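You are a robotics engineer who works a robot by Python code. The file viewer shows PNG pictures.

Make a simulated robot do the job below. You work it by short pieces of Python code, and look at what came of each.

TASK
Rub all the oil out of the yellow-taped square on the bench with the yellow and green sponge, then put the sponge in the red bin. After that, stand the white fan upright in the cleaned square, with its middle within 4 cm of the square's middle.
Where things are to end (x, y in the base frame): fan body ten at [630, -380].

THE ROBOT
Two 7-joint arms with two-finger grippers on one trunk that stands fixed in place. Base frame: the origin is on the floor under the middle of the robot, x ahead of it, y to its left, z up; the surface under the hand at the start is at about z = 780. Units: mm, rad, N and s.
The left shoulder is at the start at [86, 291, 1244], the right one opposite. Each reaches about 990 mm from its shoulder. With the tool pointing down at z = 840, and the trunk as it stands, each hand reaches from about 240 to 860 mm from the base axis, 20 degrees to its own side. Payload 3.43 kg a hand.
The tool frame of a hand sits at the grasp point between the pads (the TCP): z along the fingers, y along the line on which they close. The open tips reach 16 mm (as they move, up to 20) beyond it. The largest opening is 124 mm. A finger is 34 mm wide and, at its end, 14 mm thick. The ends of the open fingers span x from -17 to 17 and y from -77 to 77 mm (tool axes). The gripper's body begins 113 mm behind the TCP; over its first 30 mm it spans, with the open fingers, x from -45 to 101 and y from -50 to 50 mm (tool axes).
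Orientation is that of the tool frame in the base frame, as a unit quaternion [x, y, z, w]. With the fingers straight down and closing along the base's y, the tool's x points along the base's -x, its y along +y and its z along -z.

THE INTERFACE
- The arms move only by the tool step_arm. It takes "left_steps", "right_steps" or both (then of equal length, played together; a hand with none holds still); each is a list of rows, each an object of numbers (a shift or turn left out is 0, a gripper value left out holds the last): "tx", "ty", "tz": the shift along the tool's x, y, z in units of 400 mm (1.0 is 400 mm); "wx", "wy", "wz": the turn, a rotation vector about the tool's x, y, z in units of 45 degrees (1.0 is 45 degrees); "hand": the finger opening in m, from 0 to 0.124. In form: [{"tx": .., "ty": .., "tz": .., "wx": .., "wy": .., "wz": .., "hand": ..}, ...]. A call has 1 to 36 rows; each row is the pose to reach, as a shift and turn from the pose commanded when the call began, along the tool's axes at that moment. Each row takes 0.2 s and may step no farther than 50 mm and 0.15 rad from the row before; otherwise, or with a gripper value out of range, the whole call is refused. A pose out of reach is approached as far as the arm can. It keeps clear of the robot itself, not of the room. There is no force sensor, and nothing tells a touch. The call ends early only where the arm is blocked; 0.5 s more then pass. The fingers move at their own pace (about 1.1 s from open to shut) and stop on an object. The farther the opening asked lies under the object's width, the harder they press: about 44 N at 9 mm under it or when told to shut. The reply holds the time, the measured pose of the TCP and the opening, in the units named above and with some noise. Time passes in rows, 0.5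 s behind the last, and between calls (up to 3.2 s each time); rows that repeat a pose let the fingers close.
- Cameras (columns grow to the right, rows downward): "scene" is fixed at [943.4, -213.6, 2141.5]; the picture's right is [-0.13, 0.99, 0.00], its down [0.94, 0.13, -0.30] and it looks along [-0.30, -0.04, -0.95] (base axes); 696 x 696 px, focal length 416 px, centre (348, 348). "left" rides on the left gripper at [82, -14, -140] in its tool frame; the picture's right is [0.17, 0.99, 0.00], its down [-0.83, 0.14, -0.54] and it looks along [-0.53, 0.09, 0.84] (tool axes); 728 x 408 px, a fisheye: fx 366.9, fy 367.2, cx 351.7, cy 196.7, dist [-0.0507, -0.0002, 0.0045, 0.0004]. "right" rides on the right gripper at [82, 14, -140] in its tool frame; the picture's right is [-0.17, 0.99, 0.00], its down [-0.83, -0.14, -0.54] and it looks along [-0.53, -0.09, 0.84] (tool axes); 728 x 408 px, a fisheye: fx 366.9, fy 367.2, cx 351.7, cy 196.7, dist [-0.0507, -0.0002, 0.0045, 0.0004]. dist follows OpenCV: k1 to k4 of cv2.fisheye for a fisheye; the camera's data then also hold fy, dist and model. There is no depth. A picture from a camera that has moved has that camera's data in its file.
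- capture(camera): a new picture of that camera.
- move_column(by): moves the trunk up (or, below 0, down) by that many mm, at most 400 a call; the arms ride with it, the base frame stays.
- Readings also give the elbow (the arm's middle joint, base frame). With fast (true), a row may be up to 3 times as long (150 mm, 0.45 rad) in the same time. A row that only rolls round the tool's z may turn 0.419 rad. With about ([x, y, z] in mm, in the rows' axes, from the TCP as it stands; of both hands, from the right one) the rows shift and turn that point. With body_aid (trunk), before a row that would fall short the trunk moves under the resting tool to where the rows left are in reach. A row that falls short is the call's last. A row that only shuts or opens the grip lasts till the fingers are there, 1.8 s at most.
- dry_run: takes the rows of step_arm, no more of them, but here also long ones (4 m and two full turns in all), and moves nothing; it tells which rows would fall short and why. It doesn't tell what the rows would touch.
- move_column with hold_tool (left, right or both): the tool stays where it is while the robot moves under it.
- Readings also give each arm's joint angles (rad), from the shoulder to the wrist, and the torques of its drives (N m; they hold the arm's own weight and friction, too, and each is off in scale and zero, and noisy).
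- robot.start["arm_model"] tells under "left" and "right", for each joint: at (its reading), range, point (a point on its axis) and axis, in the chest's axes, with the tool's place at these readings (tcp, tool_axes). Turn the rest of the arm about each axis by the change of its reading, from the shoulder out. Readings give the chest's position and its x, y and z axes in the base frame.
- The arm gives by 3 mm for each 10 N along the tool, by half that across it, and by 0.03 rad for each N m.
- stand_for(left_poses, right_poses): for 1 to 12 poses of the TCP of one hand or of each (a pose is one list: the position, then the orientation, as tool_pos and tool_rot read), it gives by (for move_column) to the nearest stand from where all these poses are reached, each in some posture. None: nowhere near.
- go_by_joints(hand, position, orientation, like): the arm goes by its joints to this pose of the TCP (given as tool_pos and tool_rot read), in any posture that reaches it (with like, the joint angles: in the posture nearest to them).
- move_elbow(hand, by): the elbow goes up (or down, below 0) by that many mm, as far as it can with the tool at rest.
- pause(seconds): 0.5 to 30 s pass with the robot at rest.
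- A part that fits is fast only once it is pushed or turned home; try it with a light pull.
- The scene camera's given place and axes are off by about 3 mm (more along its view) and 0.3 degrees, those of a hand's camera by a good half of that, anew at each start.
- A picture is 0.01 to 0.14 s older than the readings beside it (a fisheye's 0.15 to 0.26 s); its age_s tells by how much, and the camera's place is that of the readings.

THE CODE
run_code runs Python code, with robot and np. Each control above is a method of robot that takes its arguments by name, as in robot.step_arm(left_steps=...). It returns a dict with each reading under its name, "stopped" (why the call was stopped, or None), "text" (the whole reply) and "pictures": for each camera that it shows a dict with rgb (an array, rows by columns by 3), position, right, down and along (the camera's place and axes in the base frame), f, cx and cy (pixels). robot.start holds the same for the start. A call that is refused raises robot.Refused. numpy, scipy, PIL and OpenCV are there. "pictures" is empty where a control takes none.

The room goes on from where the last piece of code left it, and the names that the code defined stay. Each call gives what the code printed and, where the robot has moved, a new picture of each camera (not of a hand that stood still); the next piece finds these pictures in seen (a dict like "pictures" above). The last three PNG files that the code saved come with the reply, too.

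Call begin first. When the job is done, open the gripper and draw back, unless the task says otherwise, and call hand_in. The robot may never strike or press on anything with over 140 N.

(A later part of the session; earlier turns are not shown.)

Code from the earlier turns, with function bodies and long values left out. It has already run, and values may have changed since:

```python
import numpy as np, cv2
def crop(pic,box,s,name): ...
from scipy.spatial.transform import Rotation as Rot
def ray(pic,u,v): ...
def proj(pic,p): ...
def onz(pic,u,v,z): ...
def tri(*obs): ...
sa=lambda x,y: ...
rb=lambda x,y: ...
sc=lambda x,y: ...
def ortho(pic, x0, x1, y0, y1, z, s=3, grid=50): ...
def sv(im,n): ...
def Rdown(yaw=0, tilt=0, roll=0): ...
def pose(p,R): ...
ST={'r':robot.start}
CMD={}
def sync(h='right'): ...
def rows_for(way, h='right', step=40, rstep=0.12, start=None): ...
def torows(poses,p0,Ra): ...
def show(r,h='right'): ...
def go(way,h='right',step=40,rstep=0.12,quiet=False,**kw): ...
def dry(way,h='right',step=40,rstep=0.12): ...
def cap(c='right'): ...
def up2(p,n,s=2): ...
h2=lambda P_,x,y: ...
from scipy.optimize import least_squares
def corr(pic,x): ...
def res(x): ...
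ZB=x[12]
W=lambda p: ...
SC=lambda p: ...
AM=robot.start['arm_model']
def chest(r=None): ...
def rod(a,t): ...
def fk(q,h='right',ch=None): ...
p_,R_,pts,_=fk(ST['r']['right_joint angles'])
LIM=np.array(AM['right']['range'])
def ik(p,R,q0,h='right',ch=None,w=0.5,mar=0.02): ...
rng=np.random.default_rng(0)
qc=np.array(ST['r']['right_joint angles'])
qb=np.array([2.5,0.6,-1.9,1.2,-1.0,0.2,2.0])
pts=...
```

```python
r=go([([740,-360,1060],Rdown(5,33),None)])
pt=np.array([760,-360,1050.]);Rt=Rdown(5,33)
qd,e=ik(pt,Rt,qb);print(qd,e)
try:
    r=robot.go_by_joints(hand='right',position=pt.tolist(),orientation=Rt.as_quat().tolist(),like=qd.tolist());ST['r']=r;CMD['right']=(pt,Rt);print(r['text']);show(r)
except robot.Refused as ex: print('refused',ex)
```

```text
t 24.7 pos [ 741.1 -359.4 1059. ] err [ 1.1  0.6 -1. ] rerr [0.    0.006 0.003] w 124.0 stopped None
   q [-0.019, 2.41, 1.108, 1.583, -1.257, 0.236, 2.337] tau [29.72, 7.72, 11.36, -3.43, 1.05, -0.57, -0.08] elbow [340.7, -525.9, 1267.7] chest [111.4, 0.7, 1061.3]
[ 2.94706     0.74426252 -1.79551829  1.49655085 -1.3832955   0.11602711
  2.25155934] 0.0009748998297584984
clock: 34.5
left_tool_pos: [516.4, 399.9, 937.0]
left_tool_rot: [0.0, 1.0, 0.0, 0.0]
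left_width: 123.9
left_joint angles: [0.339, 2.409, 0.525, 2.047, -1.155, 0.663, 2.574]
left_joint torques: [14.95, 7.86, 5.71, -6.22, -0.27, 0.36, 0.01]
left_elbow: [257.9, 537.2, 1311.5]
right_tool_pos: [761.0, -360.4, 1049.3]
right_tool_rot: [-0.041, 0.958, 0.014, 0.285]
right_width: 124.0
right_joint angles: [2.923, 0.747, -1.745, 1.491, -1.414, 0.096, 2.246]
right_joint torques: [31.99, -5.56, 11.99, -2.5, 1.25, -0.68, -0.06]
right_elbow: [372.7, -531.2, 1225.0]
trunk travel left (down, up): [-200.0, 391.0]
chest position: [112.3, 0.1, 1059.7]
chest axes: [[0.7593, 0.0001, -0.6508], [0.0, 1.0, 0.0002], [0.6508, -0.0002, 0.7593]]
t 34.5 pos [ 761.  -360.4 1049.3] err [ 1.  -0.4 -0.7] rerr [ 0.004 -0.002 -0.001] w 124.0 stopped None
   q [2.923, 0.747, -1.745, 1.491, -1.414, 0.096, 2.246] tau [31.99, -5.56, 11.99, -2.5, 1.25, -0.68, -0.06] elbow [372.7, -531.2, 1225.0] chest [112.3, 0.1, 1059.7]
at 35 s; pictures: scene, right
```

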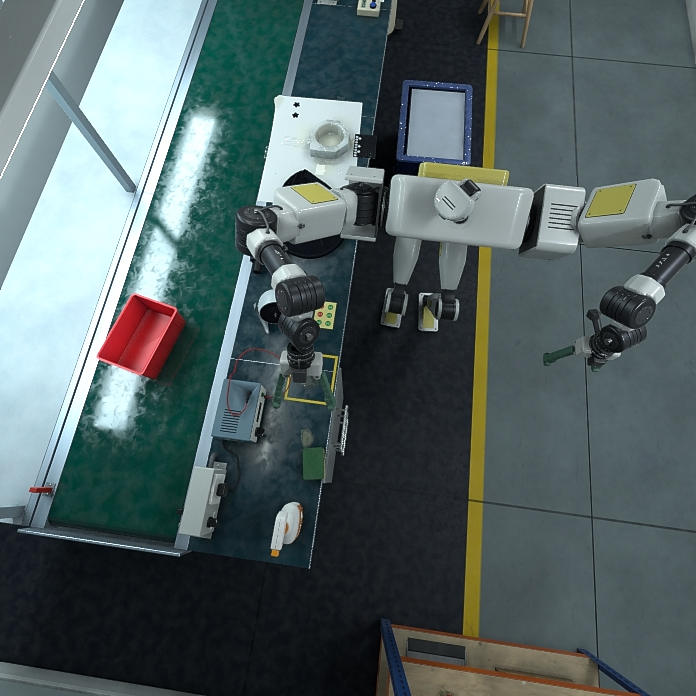

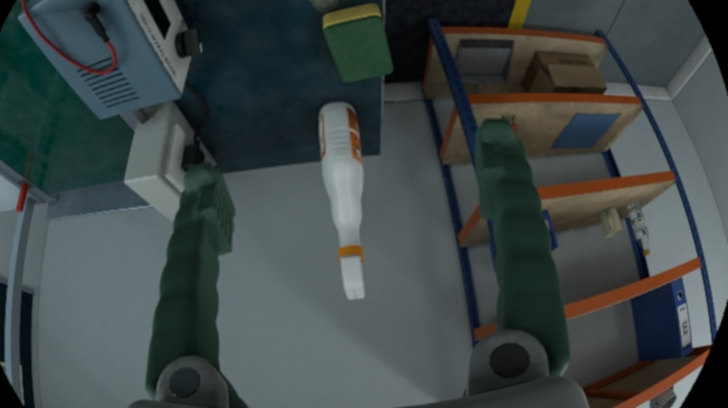

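```python
for t in (15,20,23,26):
    R=Rdown(9.5,t); print(t)
    dry([([830,-345,900],R,None),([885,-335,850],R,None),([906,-332,805],R,None)])
Rg=Rdown(9.5,22)
r=go([([830,-345,900],Rg,None),([875,-337,865],Rg,None)])
R7=cap();up2(R7,'a.png')
sv(np.hstack([ortho(W(R7),820,1000,-410,-260,ZB+z,3,25) for z in (0,35,38)]),'b.png')
```

```text
15
right hand would fall short: row 9 (row 9: joint 3 at its end (1 is at the shoulder); short by 13.0 mm and 0.0 rad; another posture of the arm reaches the last pose; with body_aid the robot looks for a place from which the rows are in reach)
20
every row is in reach
23
every row is in reach
26
every row is in reach
t 36.4 pos [ 874.5 -336.1  862.7] err [-0.5  0.9 -2.3] rerr [0.004 0.001 0.   ] w 124.0 stopped None
   q [2.559, 0.396, -1.892, 0.805, -1.218, 0.239, 1.876] tau [43.84, -1.01, 8.7, -1.66, 1.0, -0.23, -0.01] elbow [482.4, -410.5, 1142.7] chest [111.7, 0.1, 1061.4]
at 36 s; pictures: scene, right, a.png, b.png
```

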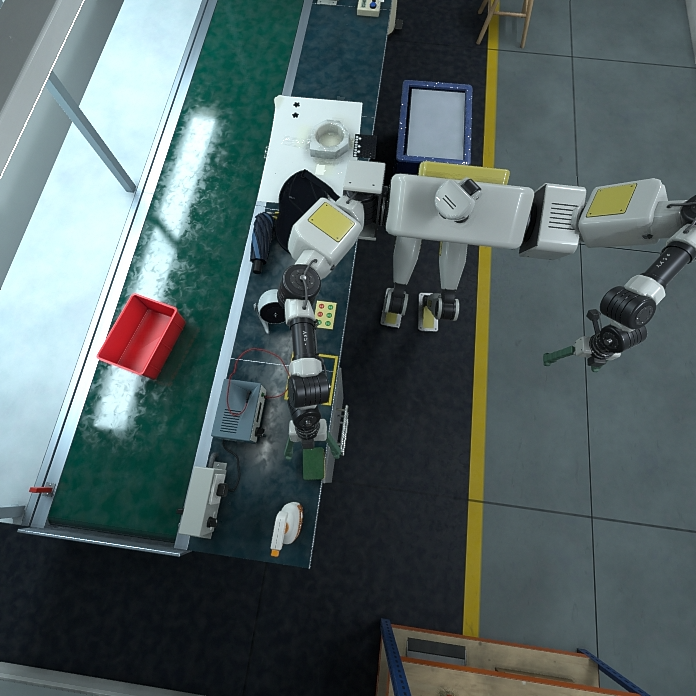

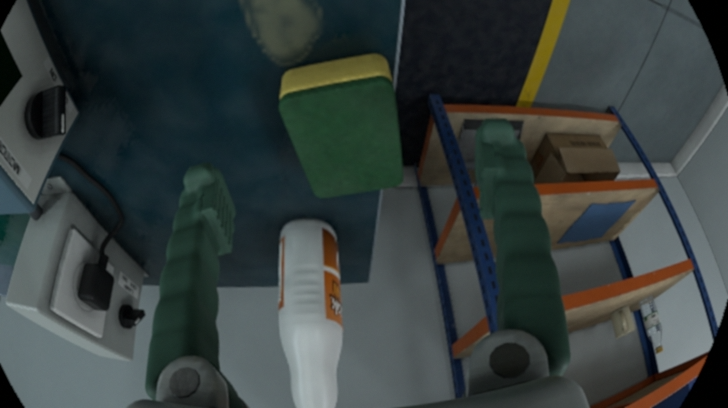

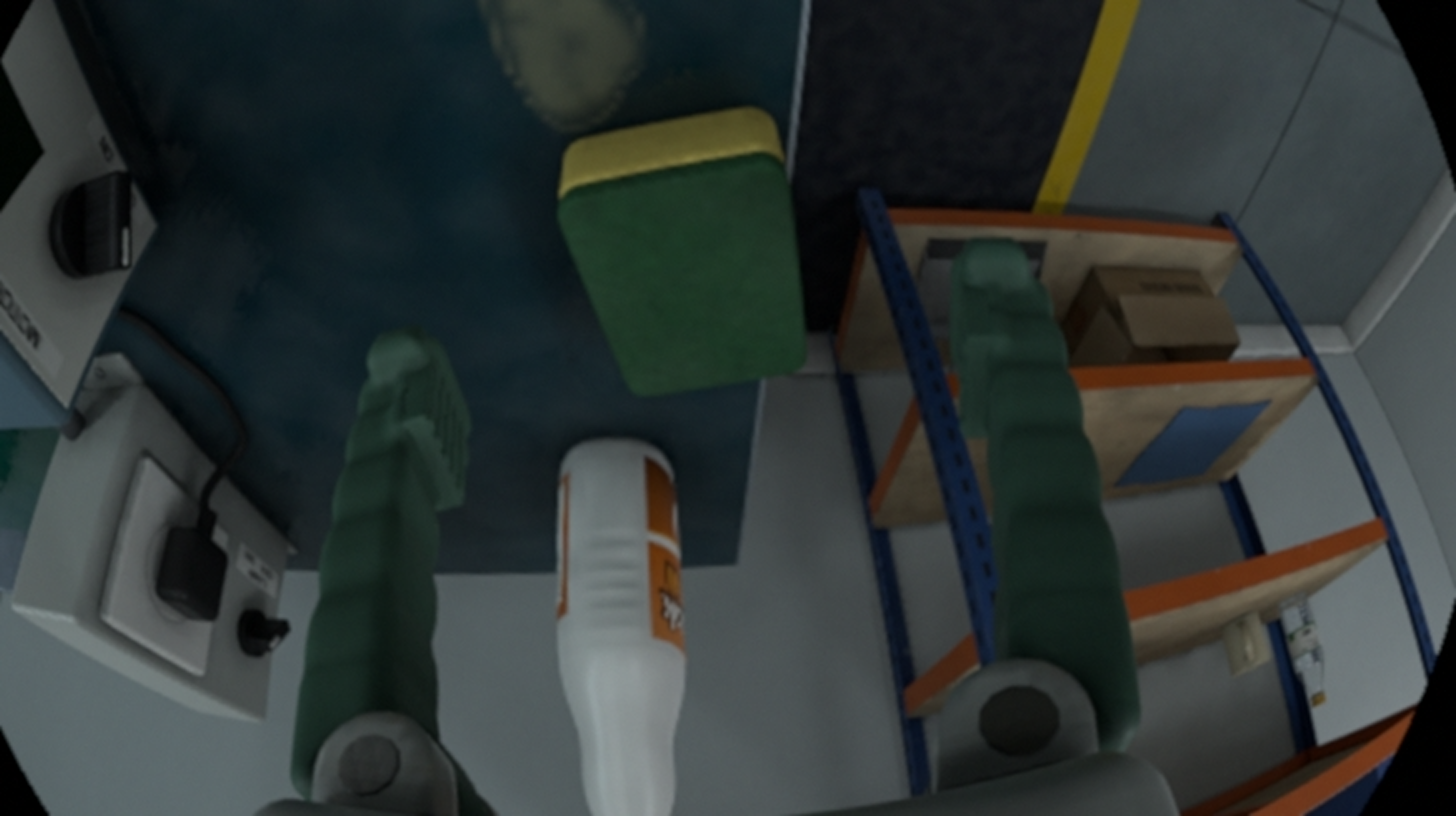

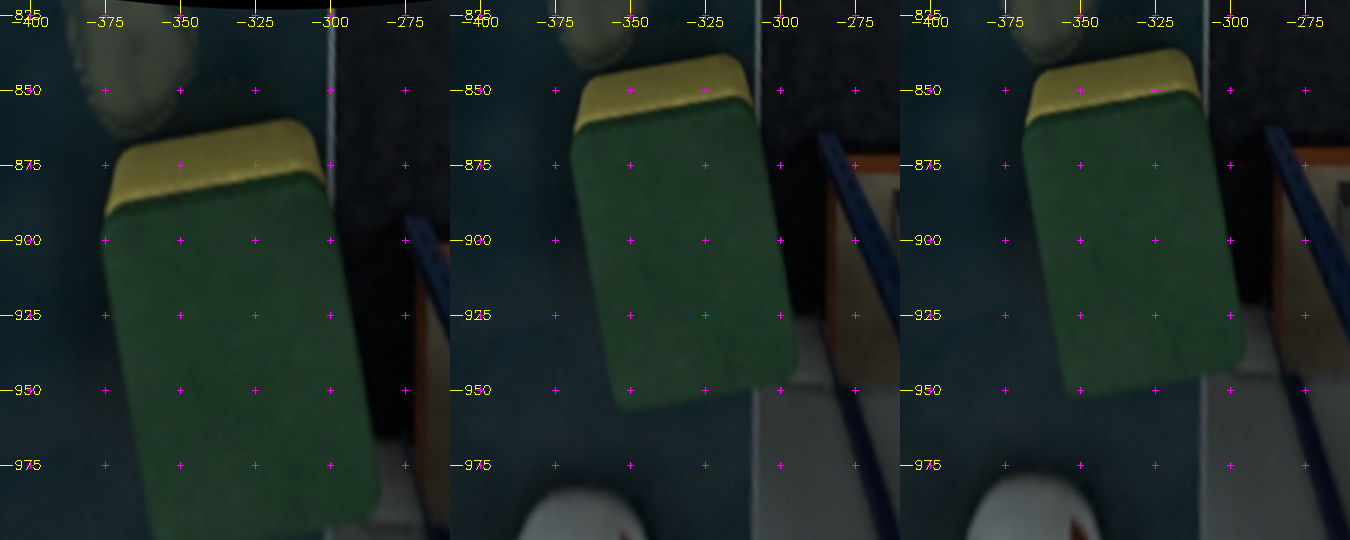

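```python
r=go([([893,-333.5,835],Rg,105),([905,-331.5,806],Rg,105,4),([905,-331.5,806],Rg,105,2)],step=20)
R8=cap();up2(R8,'a.png')
```

```text
t 38.2 pos [ 904.3 -331.8  805.9] err [-0.7 -0.3 -0.1] rerr [ 0.  0. -0.] w 104.7 stopped None
   q [2.459, 0.267, -2.011, 0.565, -1.103, 0.351, 1.831] tau [46.76, -0.13, 6.73, -2.61, 0.91, -0.29, -0.06] elbow [504.4, -366.0, 1100.7] chest [111.2, 0.8, 1060.3]
at 38 s; pictures: scene, right, a.png
```

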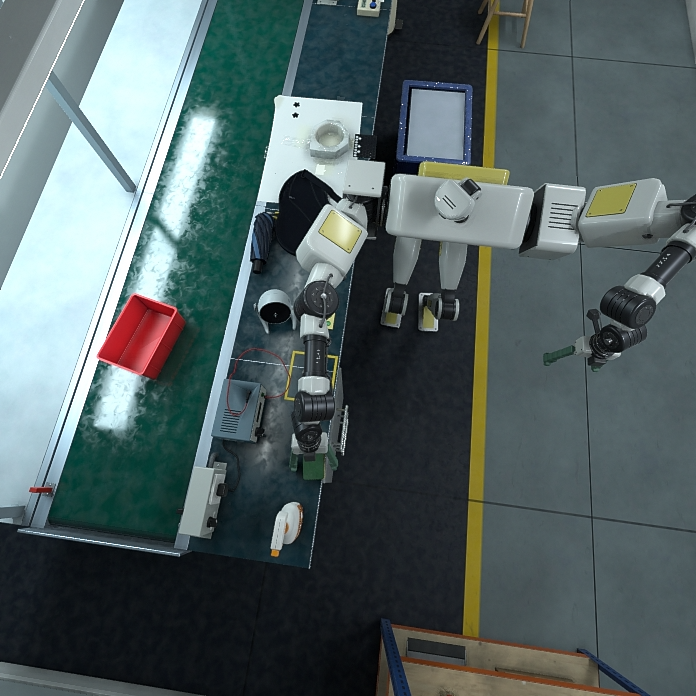

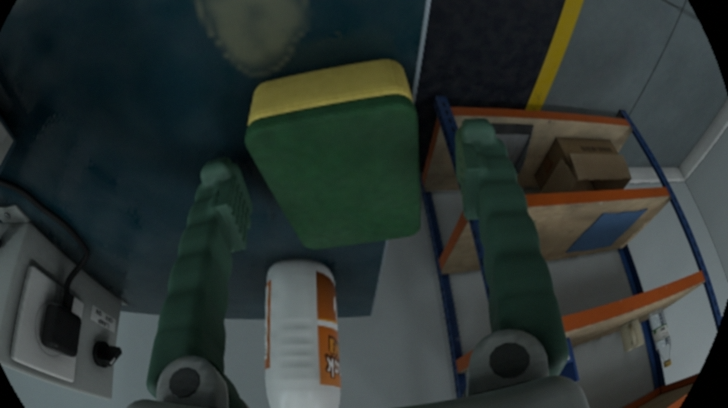

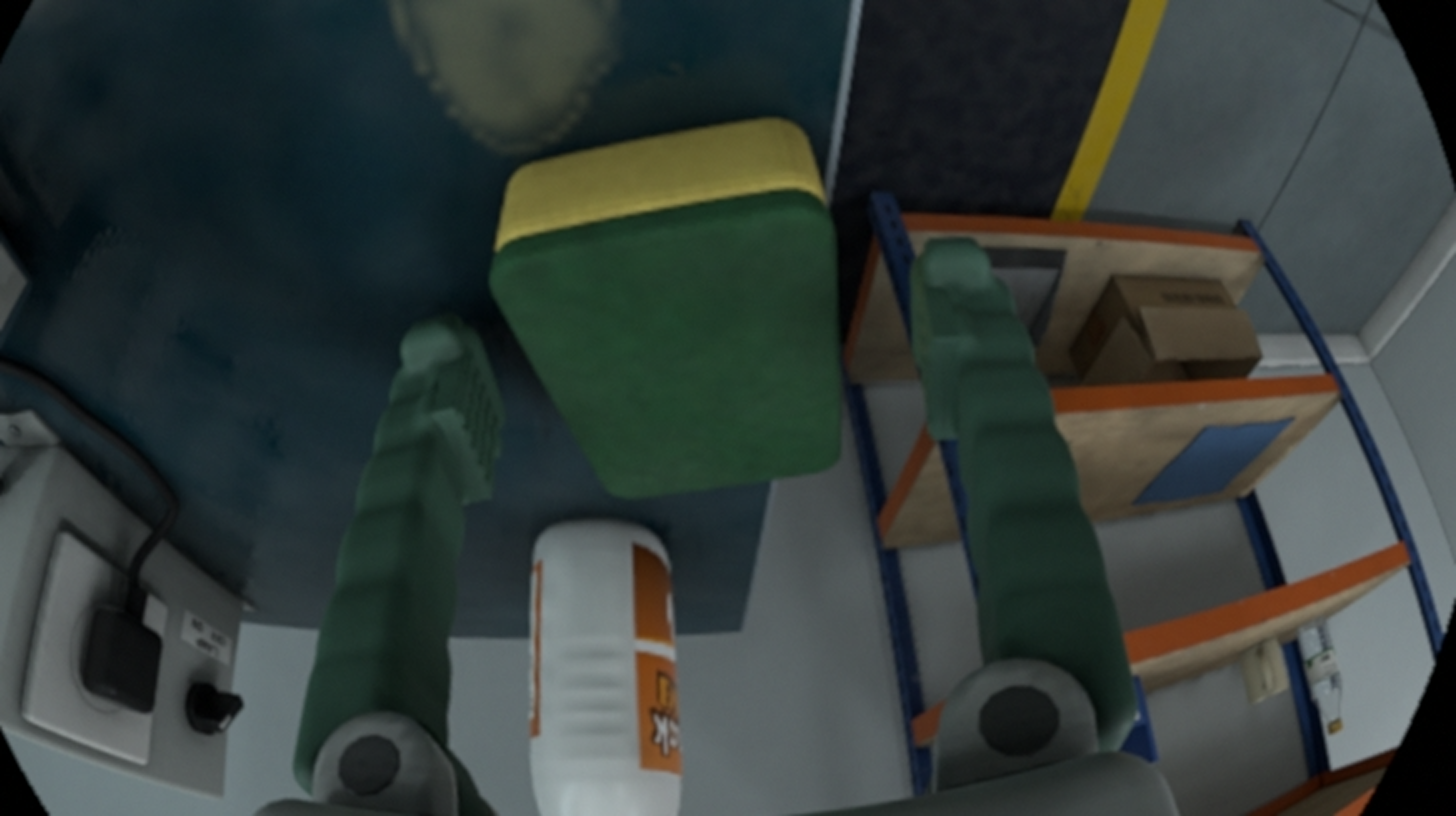

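```python
sv(np.hstack([ortho(W(R8),820,1000,-410,-260,ZB+z,3,25) for z in (0,32)]+[ortho(W(R7),820,1000,-410,-260,ZB+32,3,25)]),'b.png')
pg=np.array([905,-332.3,805.])
r=go([(pg,Rg,80),(pg,Rg,70,2),(pg,Rg,54,1),(pg,Rg,54,4)])
R9=cap();up2(R9,'a.png')
```

```text
t 40.2 pos [ 904.5 -331.9  805.7] err [-0.5  0.4  0.7] rerr [ 0.    -0.002  0.001] w 54.9 stopped None
   q [2.457, 0.269, -2.011, 0.564, -1.101, 0.351, 1.829] tau [46.52, -0.5, 6.28, -2.65, 0.99, -0.18, -0.04] elbow [504.4, -366.0, 1100.7] chest [111.2, 0.8, 1060.3]
at 40 s; pictures: scene, right, b.png, a.png
```

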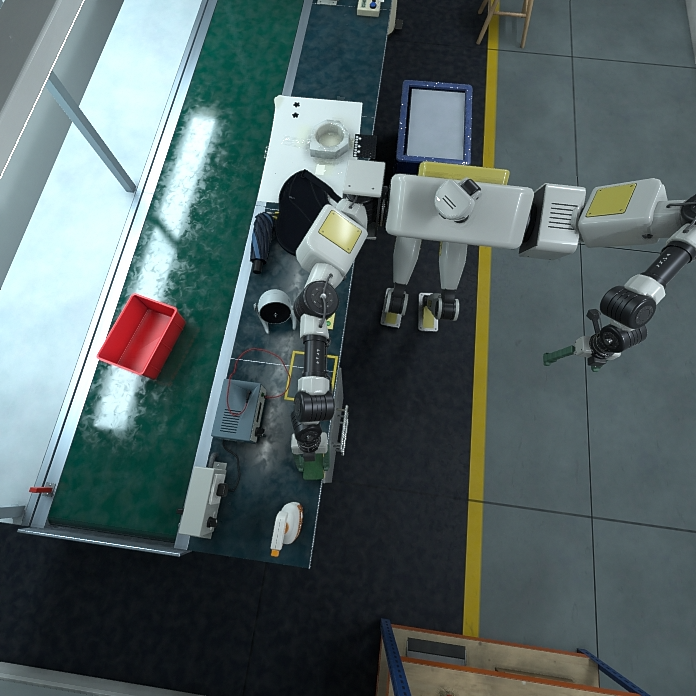

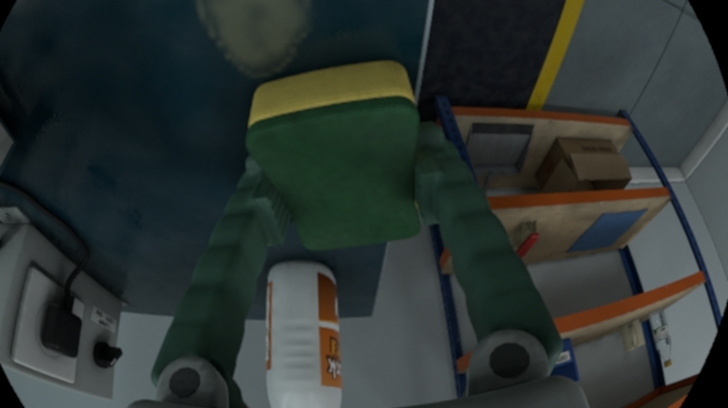

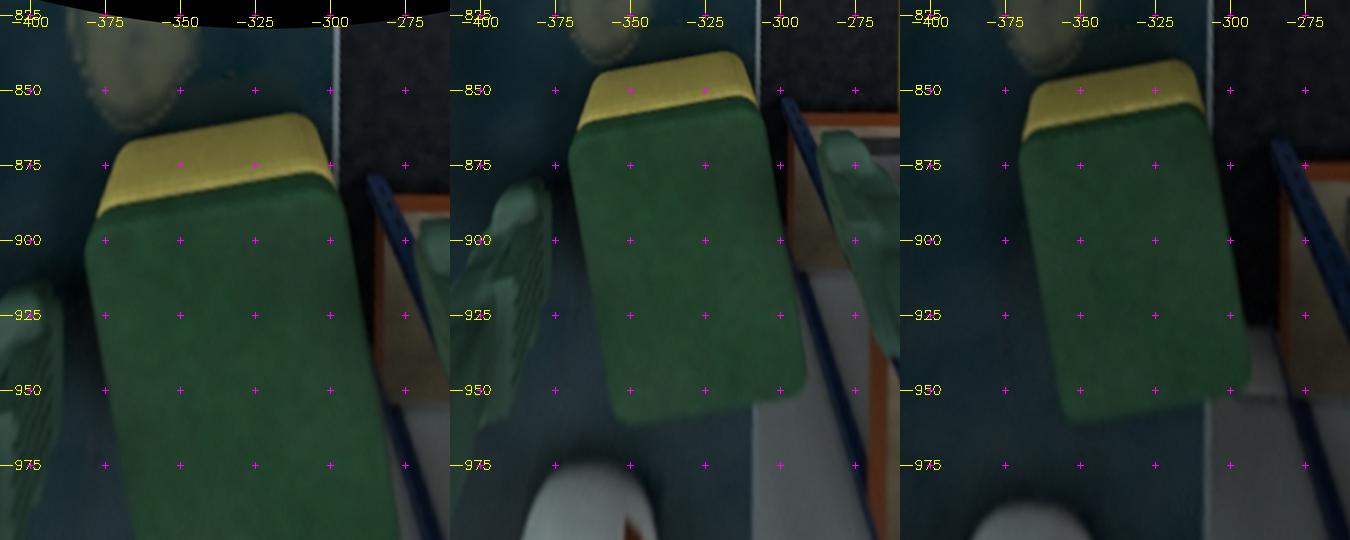

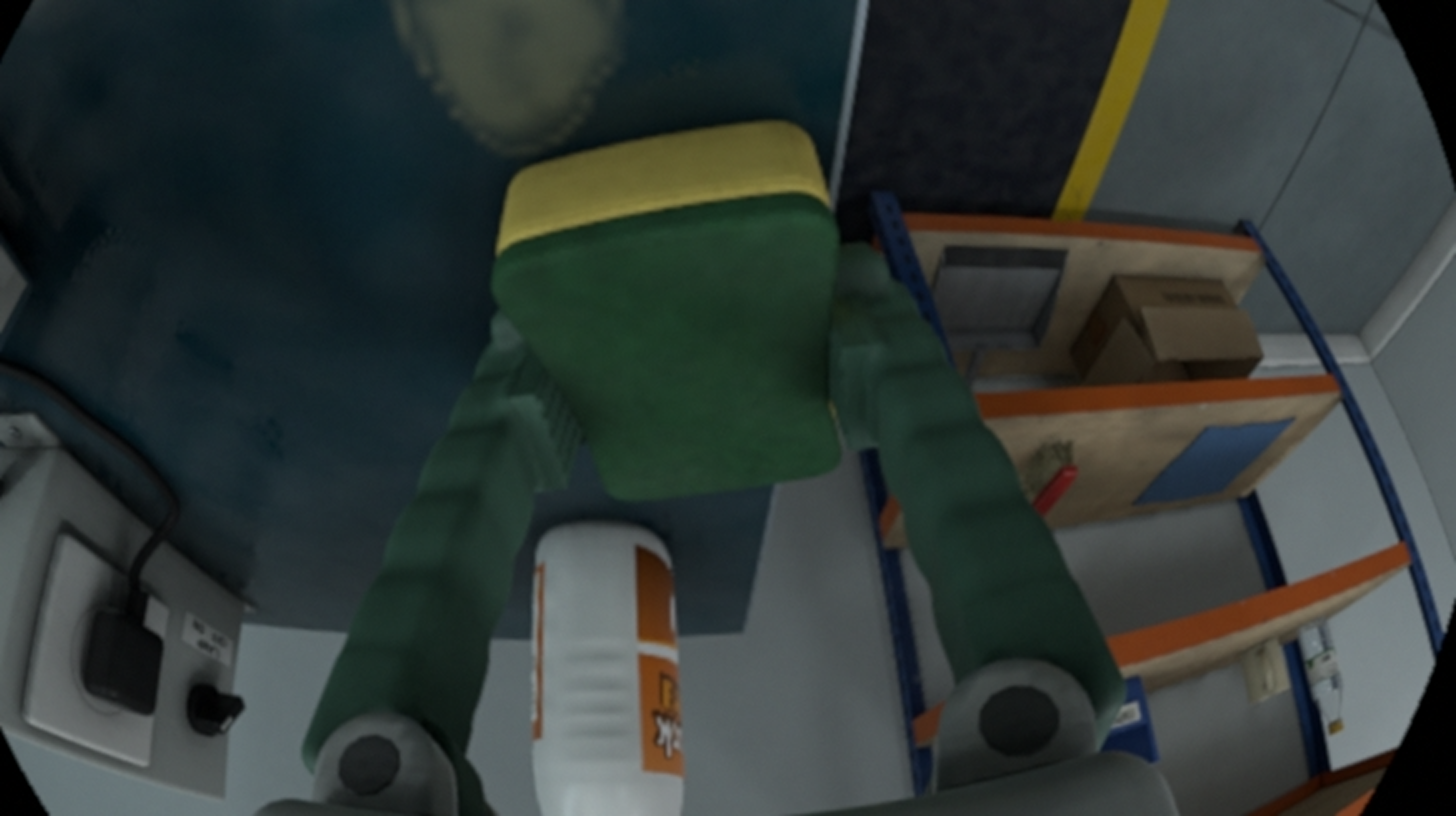

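```python
r=go([(pg,Rg,44,1),(pg,Rg,44,2)])
r=go([(pg,Rg,34,1),(pg,Rg,34,2)])
R9=cap();up2(R9,'a.png')
```

```text
t 41.2 pos [ 904.4 -331.8  805.9] err [-0.6  0.5  0.9] rerr [ 0.    -0.002  0.001] w 44.3 stopped None
   q [2.457, 0.269, -2.009, 0.564, -1.101, 0.351, 1.831] tau [46.57, -0.12, 6.23, -2.62, 0.95, -0.14, -0.08] elbow [504.4, -366.0, 1100.7] chest [111.2, 0.8, 1060.3]
t 42.2 pos [ 904.4 -331.8  806. ] err [-0.6  0.5  1. ] rerr [ 0.    -0.002  0.001] w 36.2 stopped None
   q [2.457, 0.269, -2.009, 0.565, -1.101, 0.349, 1.831] tau [46.37, -0.48, 6.37, -2.9, 0.98, -0.21, -0.11] elbow [504.4, -366.0, 1100.7] chest [111.2, 0.8, 1060.3]
at 42 s; pictures: scene, right, a.png
```

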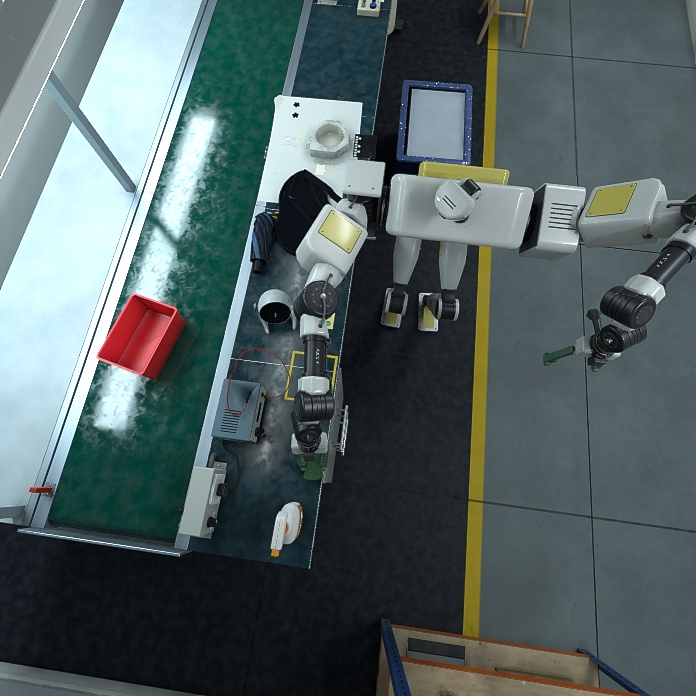

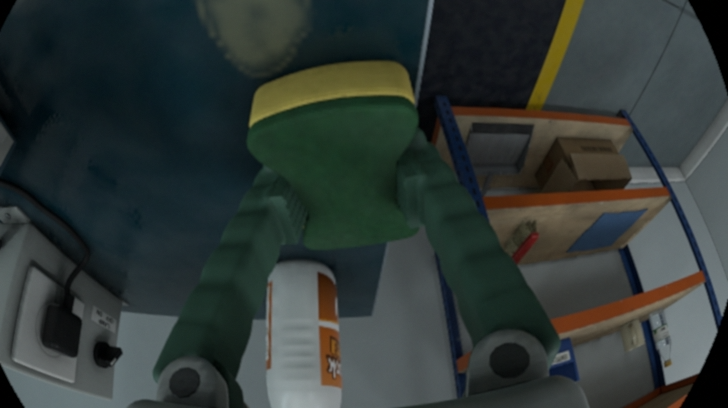

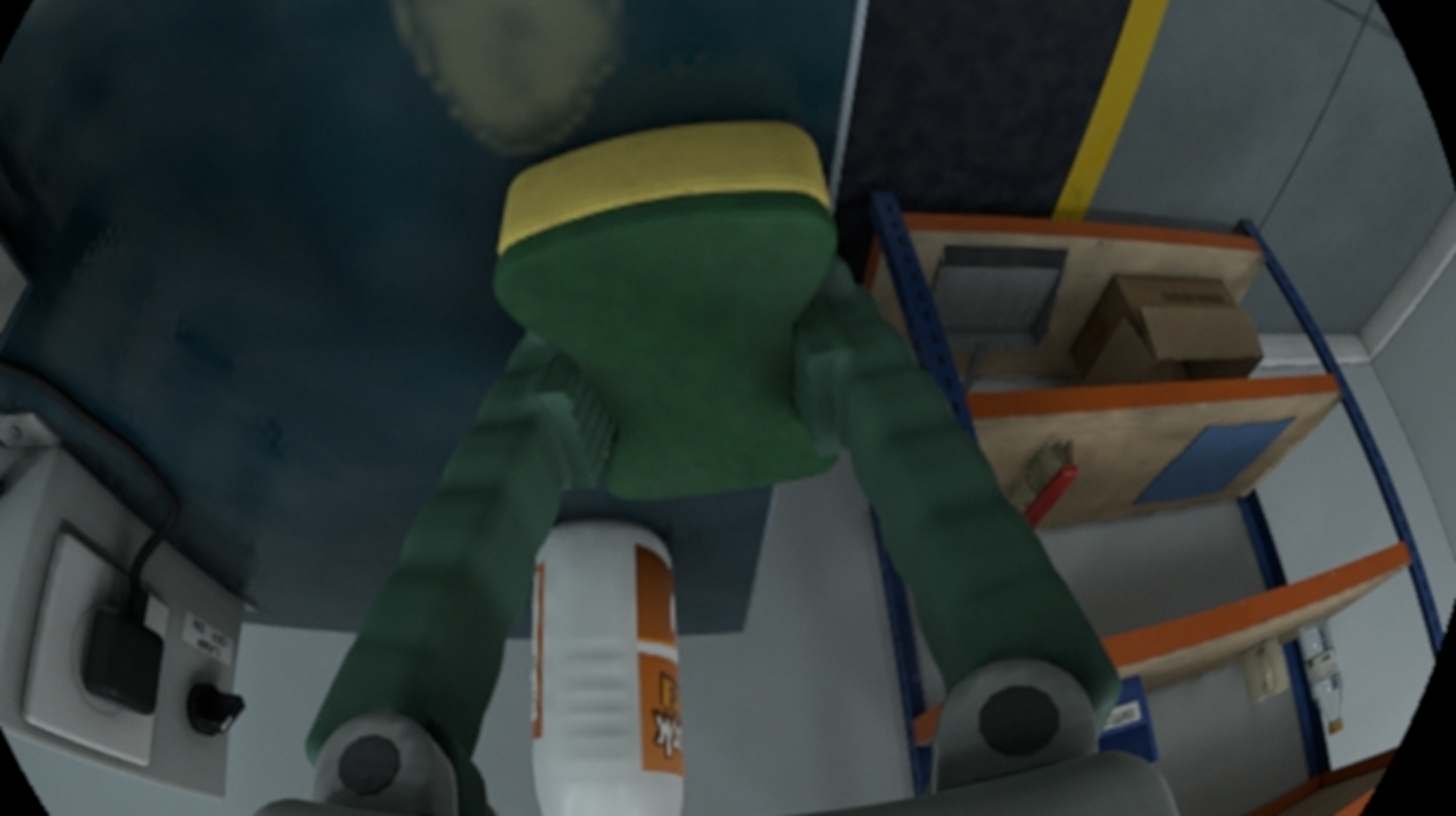

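```python
r=go([(pg,Rg,27,1),(pg,Rg,27,2)])
r=go([([895,-334,845],Rg,None)],step=15)
R10=cap();up2(R10,'a.png')
Rw=Rdown(0,22)
dry([([780,-360,860],Rw,None),([632,-386,850],Rw,None),([632,-386,800],Rw,None),([590,-386,800],Rw,None),([590,-420,800],Rw,None),([670,-350,800],Rw,None)])
```

```text
t 43.8 pos [ 904.4 -331.8  806. ] err [-0.6  0.5  1. ] rerr [ 0.    -0.002  0.001] w 29.1 stopped None
   q [2.457, 0.269, -2.009, 0.565, -1.101, 0.349, 1.831] tau [46.68, -0.74, 6.76, -2.75, 1.0, -0.2, -0.07] elbow [504.4, -366.0, 1100.7] chest [111.2, 0.8, 1060.3]
t 44.9 pos [ 895.  -334.1  844. ] err [ 0.  -0.1 -1. ] rerr [-0.002 -0.002  0.001] w 29.1 stopped None
   q [2.524, 0.312, -1.965, 0.649, -1.168, 0.316, 1.838] tau [46.05, -1.26, 6.72, -2.91, 0.84, -0.14, -0.08] elbow [495.9, -381.3, 1127.3] chest [111.1, 0.8, 1060.3]
every row is in reach
at 45 s; pictures: scene, right, a.png
```

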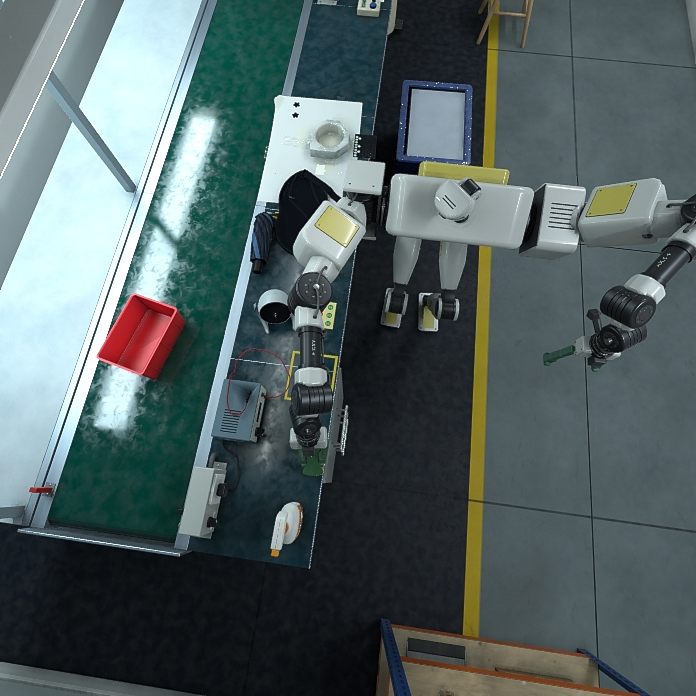

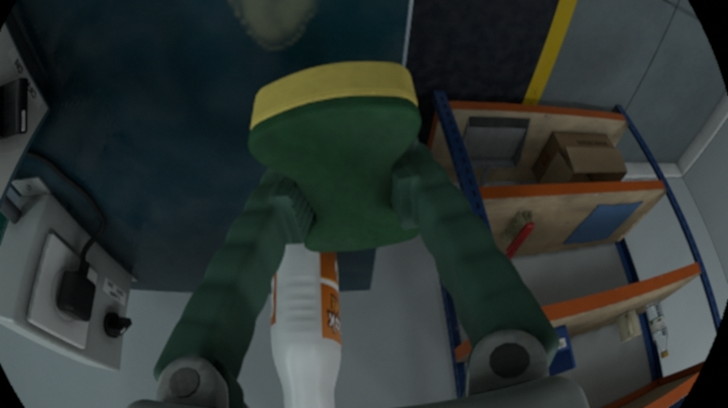

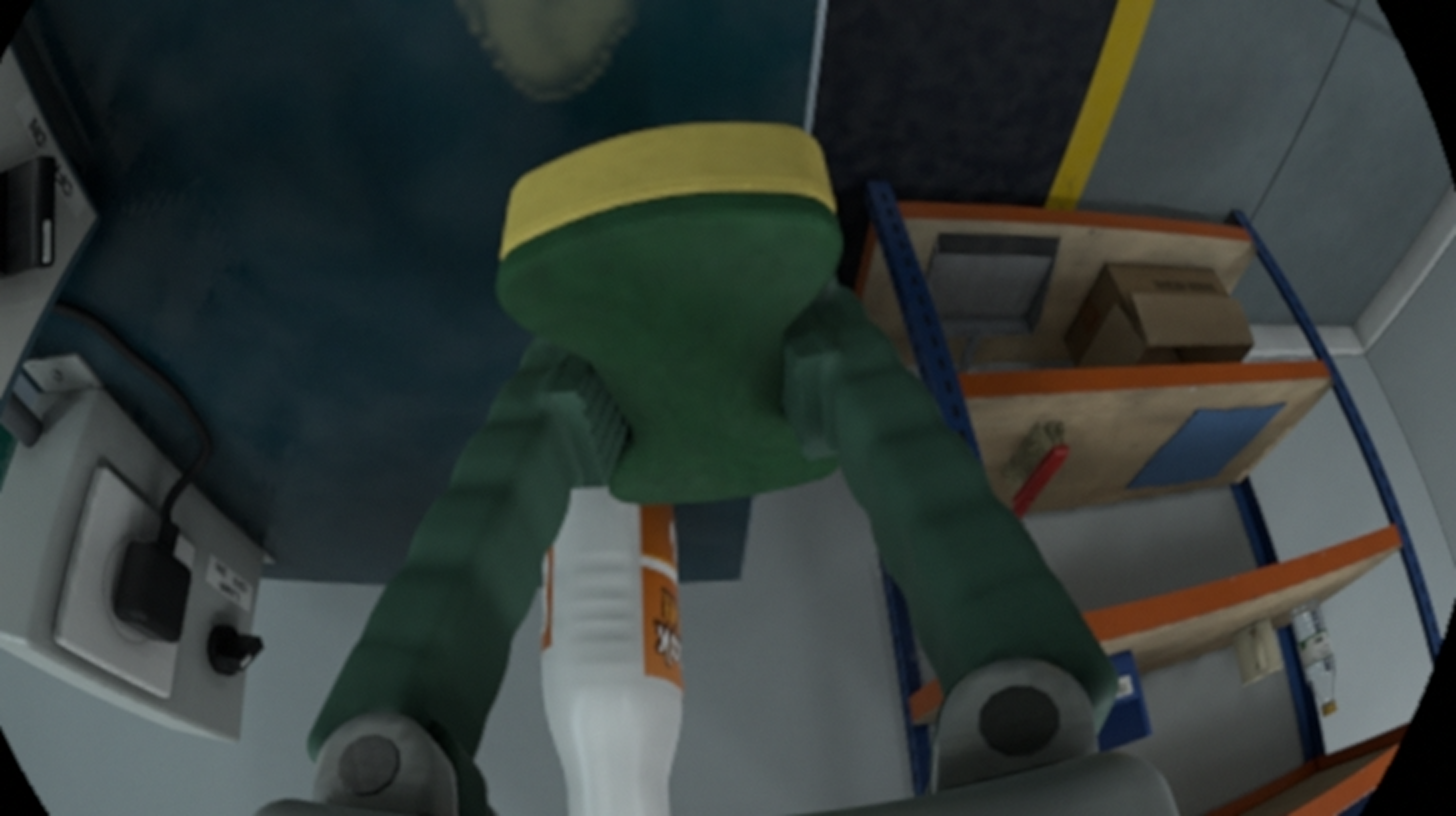

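```python
Rw=Rdown(-8,22)
r=go([([780,-360,865],Rw,None),([628,-386,850],Rw,None)],step=30)
R11=cap();up2(R11,'a.png')
```

```text
t 47.5 pos [ 627.1 -386.9  849.8] err [-0.9 -0.9 -0.2] rerr [ 0.001 -0.003 -0.001] w 29.1 stopped None
   q [2.735, 0.981, -1.836, 2.053, -1.415, -0.082, 2.766] tau [27.26, -5.51, 12.3, -1.92, 0.29, -0.5, -0.08] elbow [343.7, -594.1, 1143.6] chest [111.6, 0.8, 1060.7]
at 48 s; pictures: scene, right, a.png
```

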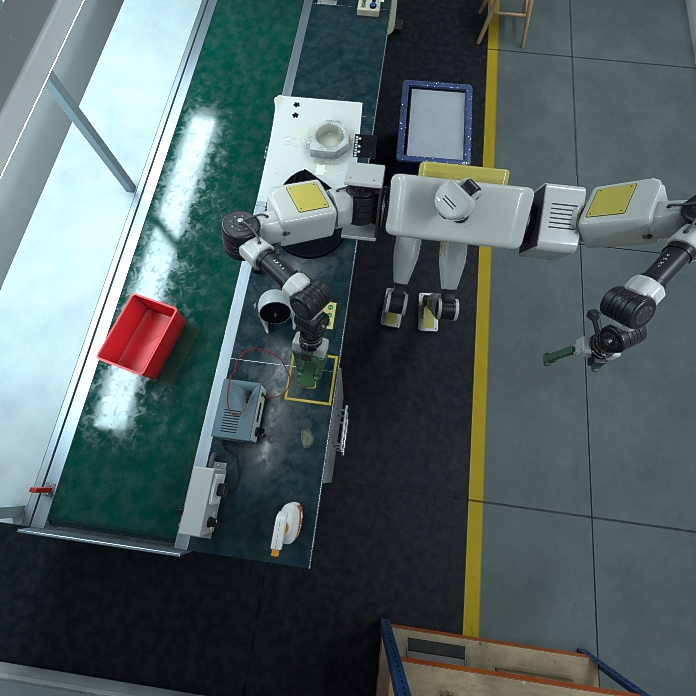

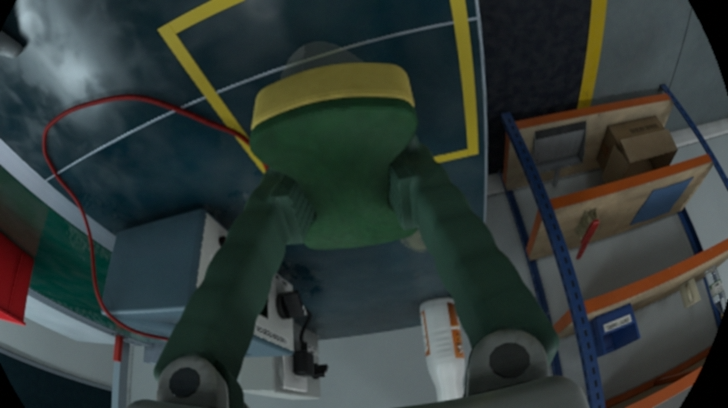

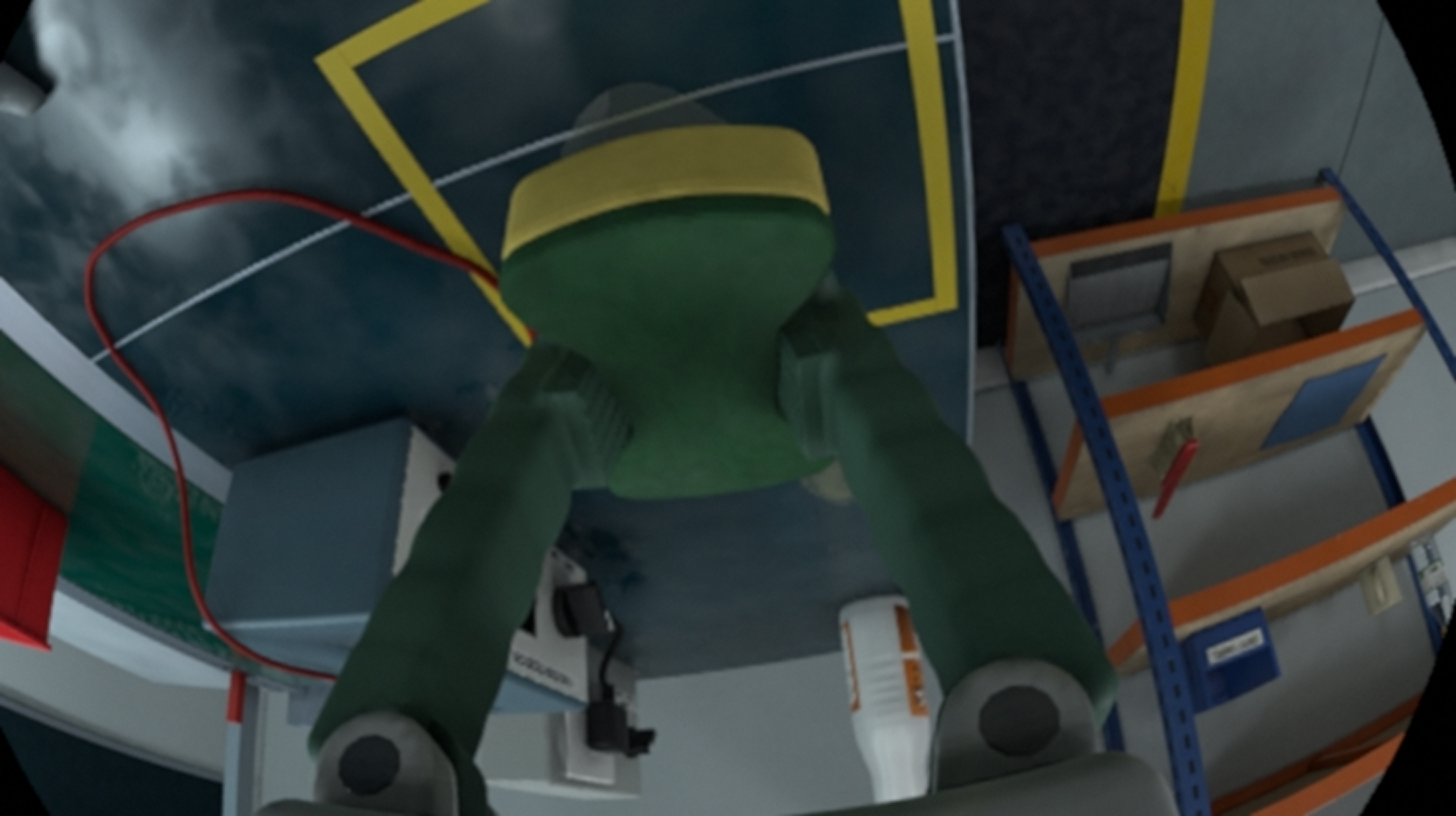

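```python
def Jv(q):
    a,B,pts,axs=fk(q); return np.cross(axs,a-pts)/1000  # 7x3
LOG=[]
def force(r,r0):
    J=Jv(r['right_joint angles']); d=np.array(r['right_joint torques'])-np.array(r0['right_joint torques'])
    w=np.array([1,1,1,1.5,3,3,3])
    return -np.linalg.lstsq(J*w[:,None],d*w,rcond=None)[0]
r0=go([([628,-386,818],Rw,None),([628,-386,812],Rw,None,2)],step=15)
for z in (809,806,803,801):
    r=go([([628,-386,z],Rw,None,2)]); print('   F',force(r,r0).round(1))
R12=cap();up2(R12,'a.png')
```

```text
t 48.9 pos [ 628.  -387.   812.4] err [ 0.  -1.   0.4] rerr [ 0.001 -0.003 -0.001] w 29.1 stopped None
   q [2.655, 0.99, -1.852, 2.058, -1.365, -0.161, 2.759] tau [27.0, -5.05, 12.19, -0.94, 0.48, -0.72, -0.03] elbow [349.6, -595.3, 1127.4] chest [111.1, 0.7, 1060.8]
t 49.5 pos [ 627.9 -385.9  809.3] err [-0.1  0.1  0.3] rerr [-0.001 -0.003 -0.001] w 29.1 stopped None
   q [2.648, 0.99, -1.852, 2.058, -1.361, -0.166, 2.759] tau [27.59, -4.37, 12.3, -1.26, 0.51, -0.75, -0.05] elbow [348.5, -596.0, 1127.9] chest [111.1, 0.8, 1060.8]
   F [-0.1  0.4 -0.8]
t 50.2 pos [ 628.3 -385.9  804.5] err [ 0.3  0.1 -1.5] rerr [ 0.001  0.001 -0.001] w 29.1 stopped None
   q [2.641, 0.99, -1.854, 2.058, -1.356, -0.173, 2.759] tau [27.75, -3.86, 12.38, -1.12, 0.48, -0.74, -0.1] elbow [353.5, -597.5, 1122.6] chest [111.1, 0.8, 1060.8]
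   F [ 0.4  0.5 -1.4]
t 50.9 pos [ 627.5 -385.8  803.8] err [-0.5  0.2  0.8] rerr [ 0.001 -0.003 -0.001] w 29.1 stopped None
   q [2.635, 0.99, -1.854, 2.058, -1.353, -0.178, 2.759] tau [26.93, -3.96, 11.31, -0.93, 0.31, -0.32, -0.05] elbow [351.8, -596.6, 1121.2] chest [110.9, 0.9, 1060.8]
   F [1.3 0.4 0.3]
t 51.7 pos [ 628.5 -385.4  802.1] err [0.5 0.6 1.1] rerr [ 0.001 -0.003 -0.001] w 29.1 stopped None
   q [2.632, 0.991, -1.854, 2.059, -1.351, -0.182, 2.759] tau [24.79, -3.88, 10.85, -0.72, 0.37, -0.05, -0.02] elbow [352.2, -594.5, 1122.3] chest [110.3, -0.4, 1061.0]
   F [ 0.8 -0.2  3.9]
at 52 s; pictures: scene, right, a.png
```

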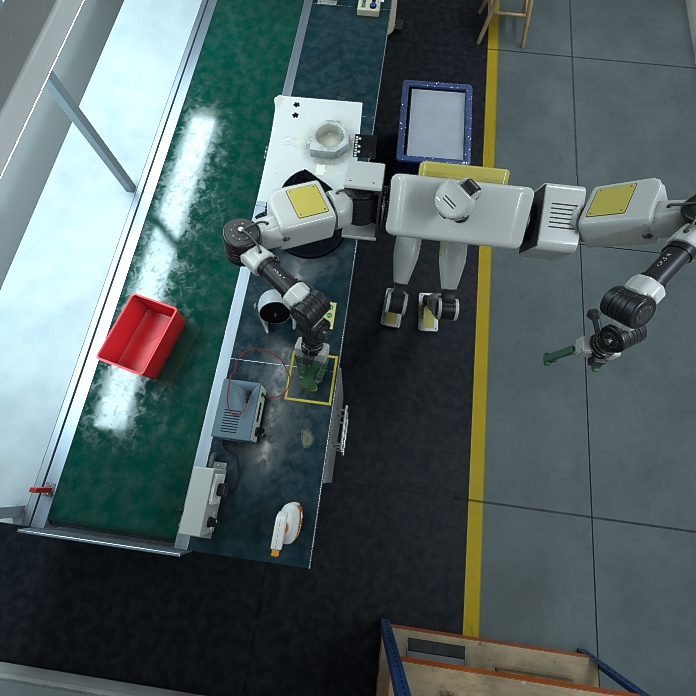

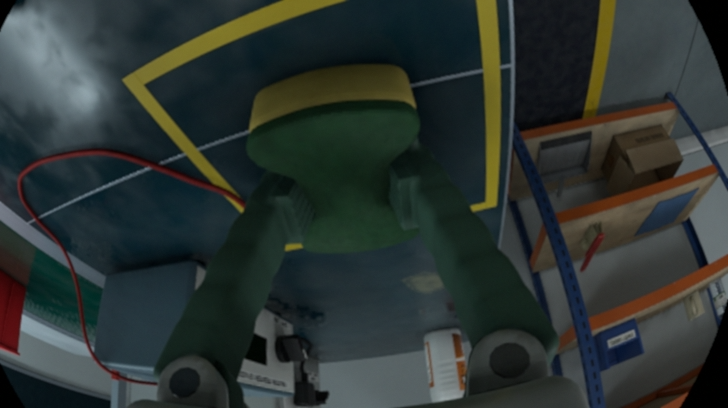

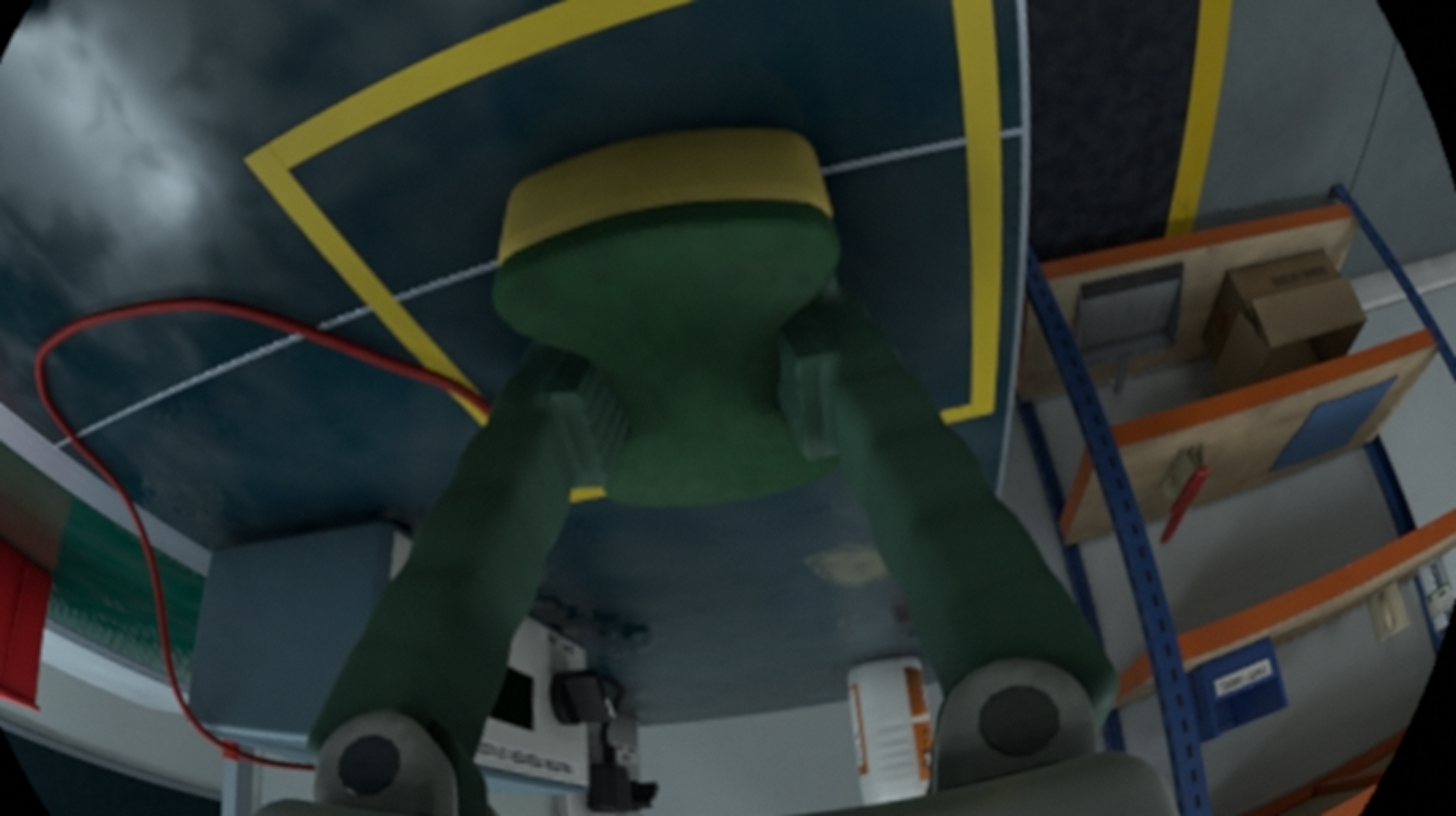

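```python
zw=799
r=go([([628,-386,zw],Rw,None,2)]); print('   F',force(r,r0).round(1))
way=[]
for k in range(2):
    way+=[([660,-388,zw],Rw,None),([596,-386,zw],Rw,None)]
way+=[([628,-386,zw],Rw,None)]
r=go(way,step=14); print('   F',force(r,r0).round(1))
R13=cap();up2(R13,'a.png')
r=go([([628,-386,830],Rw,None),([740,-375,900],Rdown(-4,5),None)],step=25)
R14=cap();up2(R14,'b.png')
sv(np.hstack([ortho(W(R14),520,750,-500,-280,ZB,3,0),ortho(SC(cap('scene')),520,750,-500,-280,ZB,3,0)]),'c.png')
```

```text
t 52.2 pos [ 628.5 -385.4  801.6] err [0.5 0.6 2.6] rerr [-0.002 -0.005 -0.001] w 29.1 stopped None
   q [2.63, 0.991, -1.854, 2.059, -1.351, -0.183, 2.759] tau [22.14, -3.76, 9.87, -0.77, 0.5, 0.19, -0.04] elbow [352.2, -594.5, 1122.3] chest [110.1, -0.3, 1061.0]
   F [-0.8 -0.7  9.3]
t 56.9 pos [ 626.1 -384.4  802.1] err [-1.9  1.6  3.1] rerr [ 0.001  0.002 -0.003] w 28.8 stopped None
   q [2.651, 0.99, -1.859, 2.066, -1.358, -0.166, 2.768] tau [25.0, -4.21, 10.83, -1.83, 1.02, -1.75, -0.03] elbow [352.3, -596.2, 1119.7] chest [111.3, 0.4, 1057.5]
   F [-6.8  0.9  7.2]
t 58.9 pos [ 740.2 -373.6  900.1] err [0.2 1.4 0.1] rerr [ 0.001 -0.005 -0.002] w 29.5 stopped None
   q [2.822, 0.497, -2.154, 1.164, -1.412, 0.497, 2.232] tau [38.93, -3.53, 9.74, -2.89, 0.31, -0.21, -0.05] elbow [435.0, -450.8, 1212.9] chest [112.3, 0.6, 1059.2]
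at 59 s; pictures: scene, right, a.png, b.png, c.png
```

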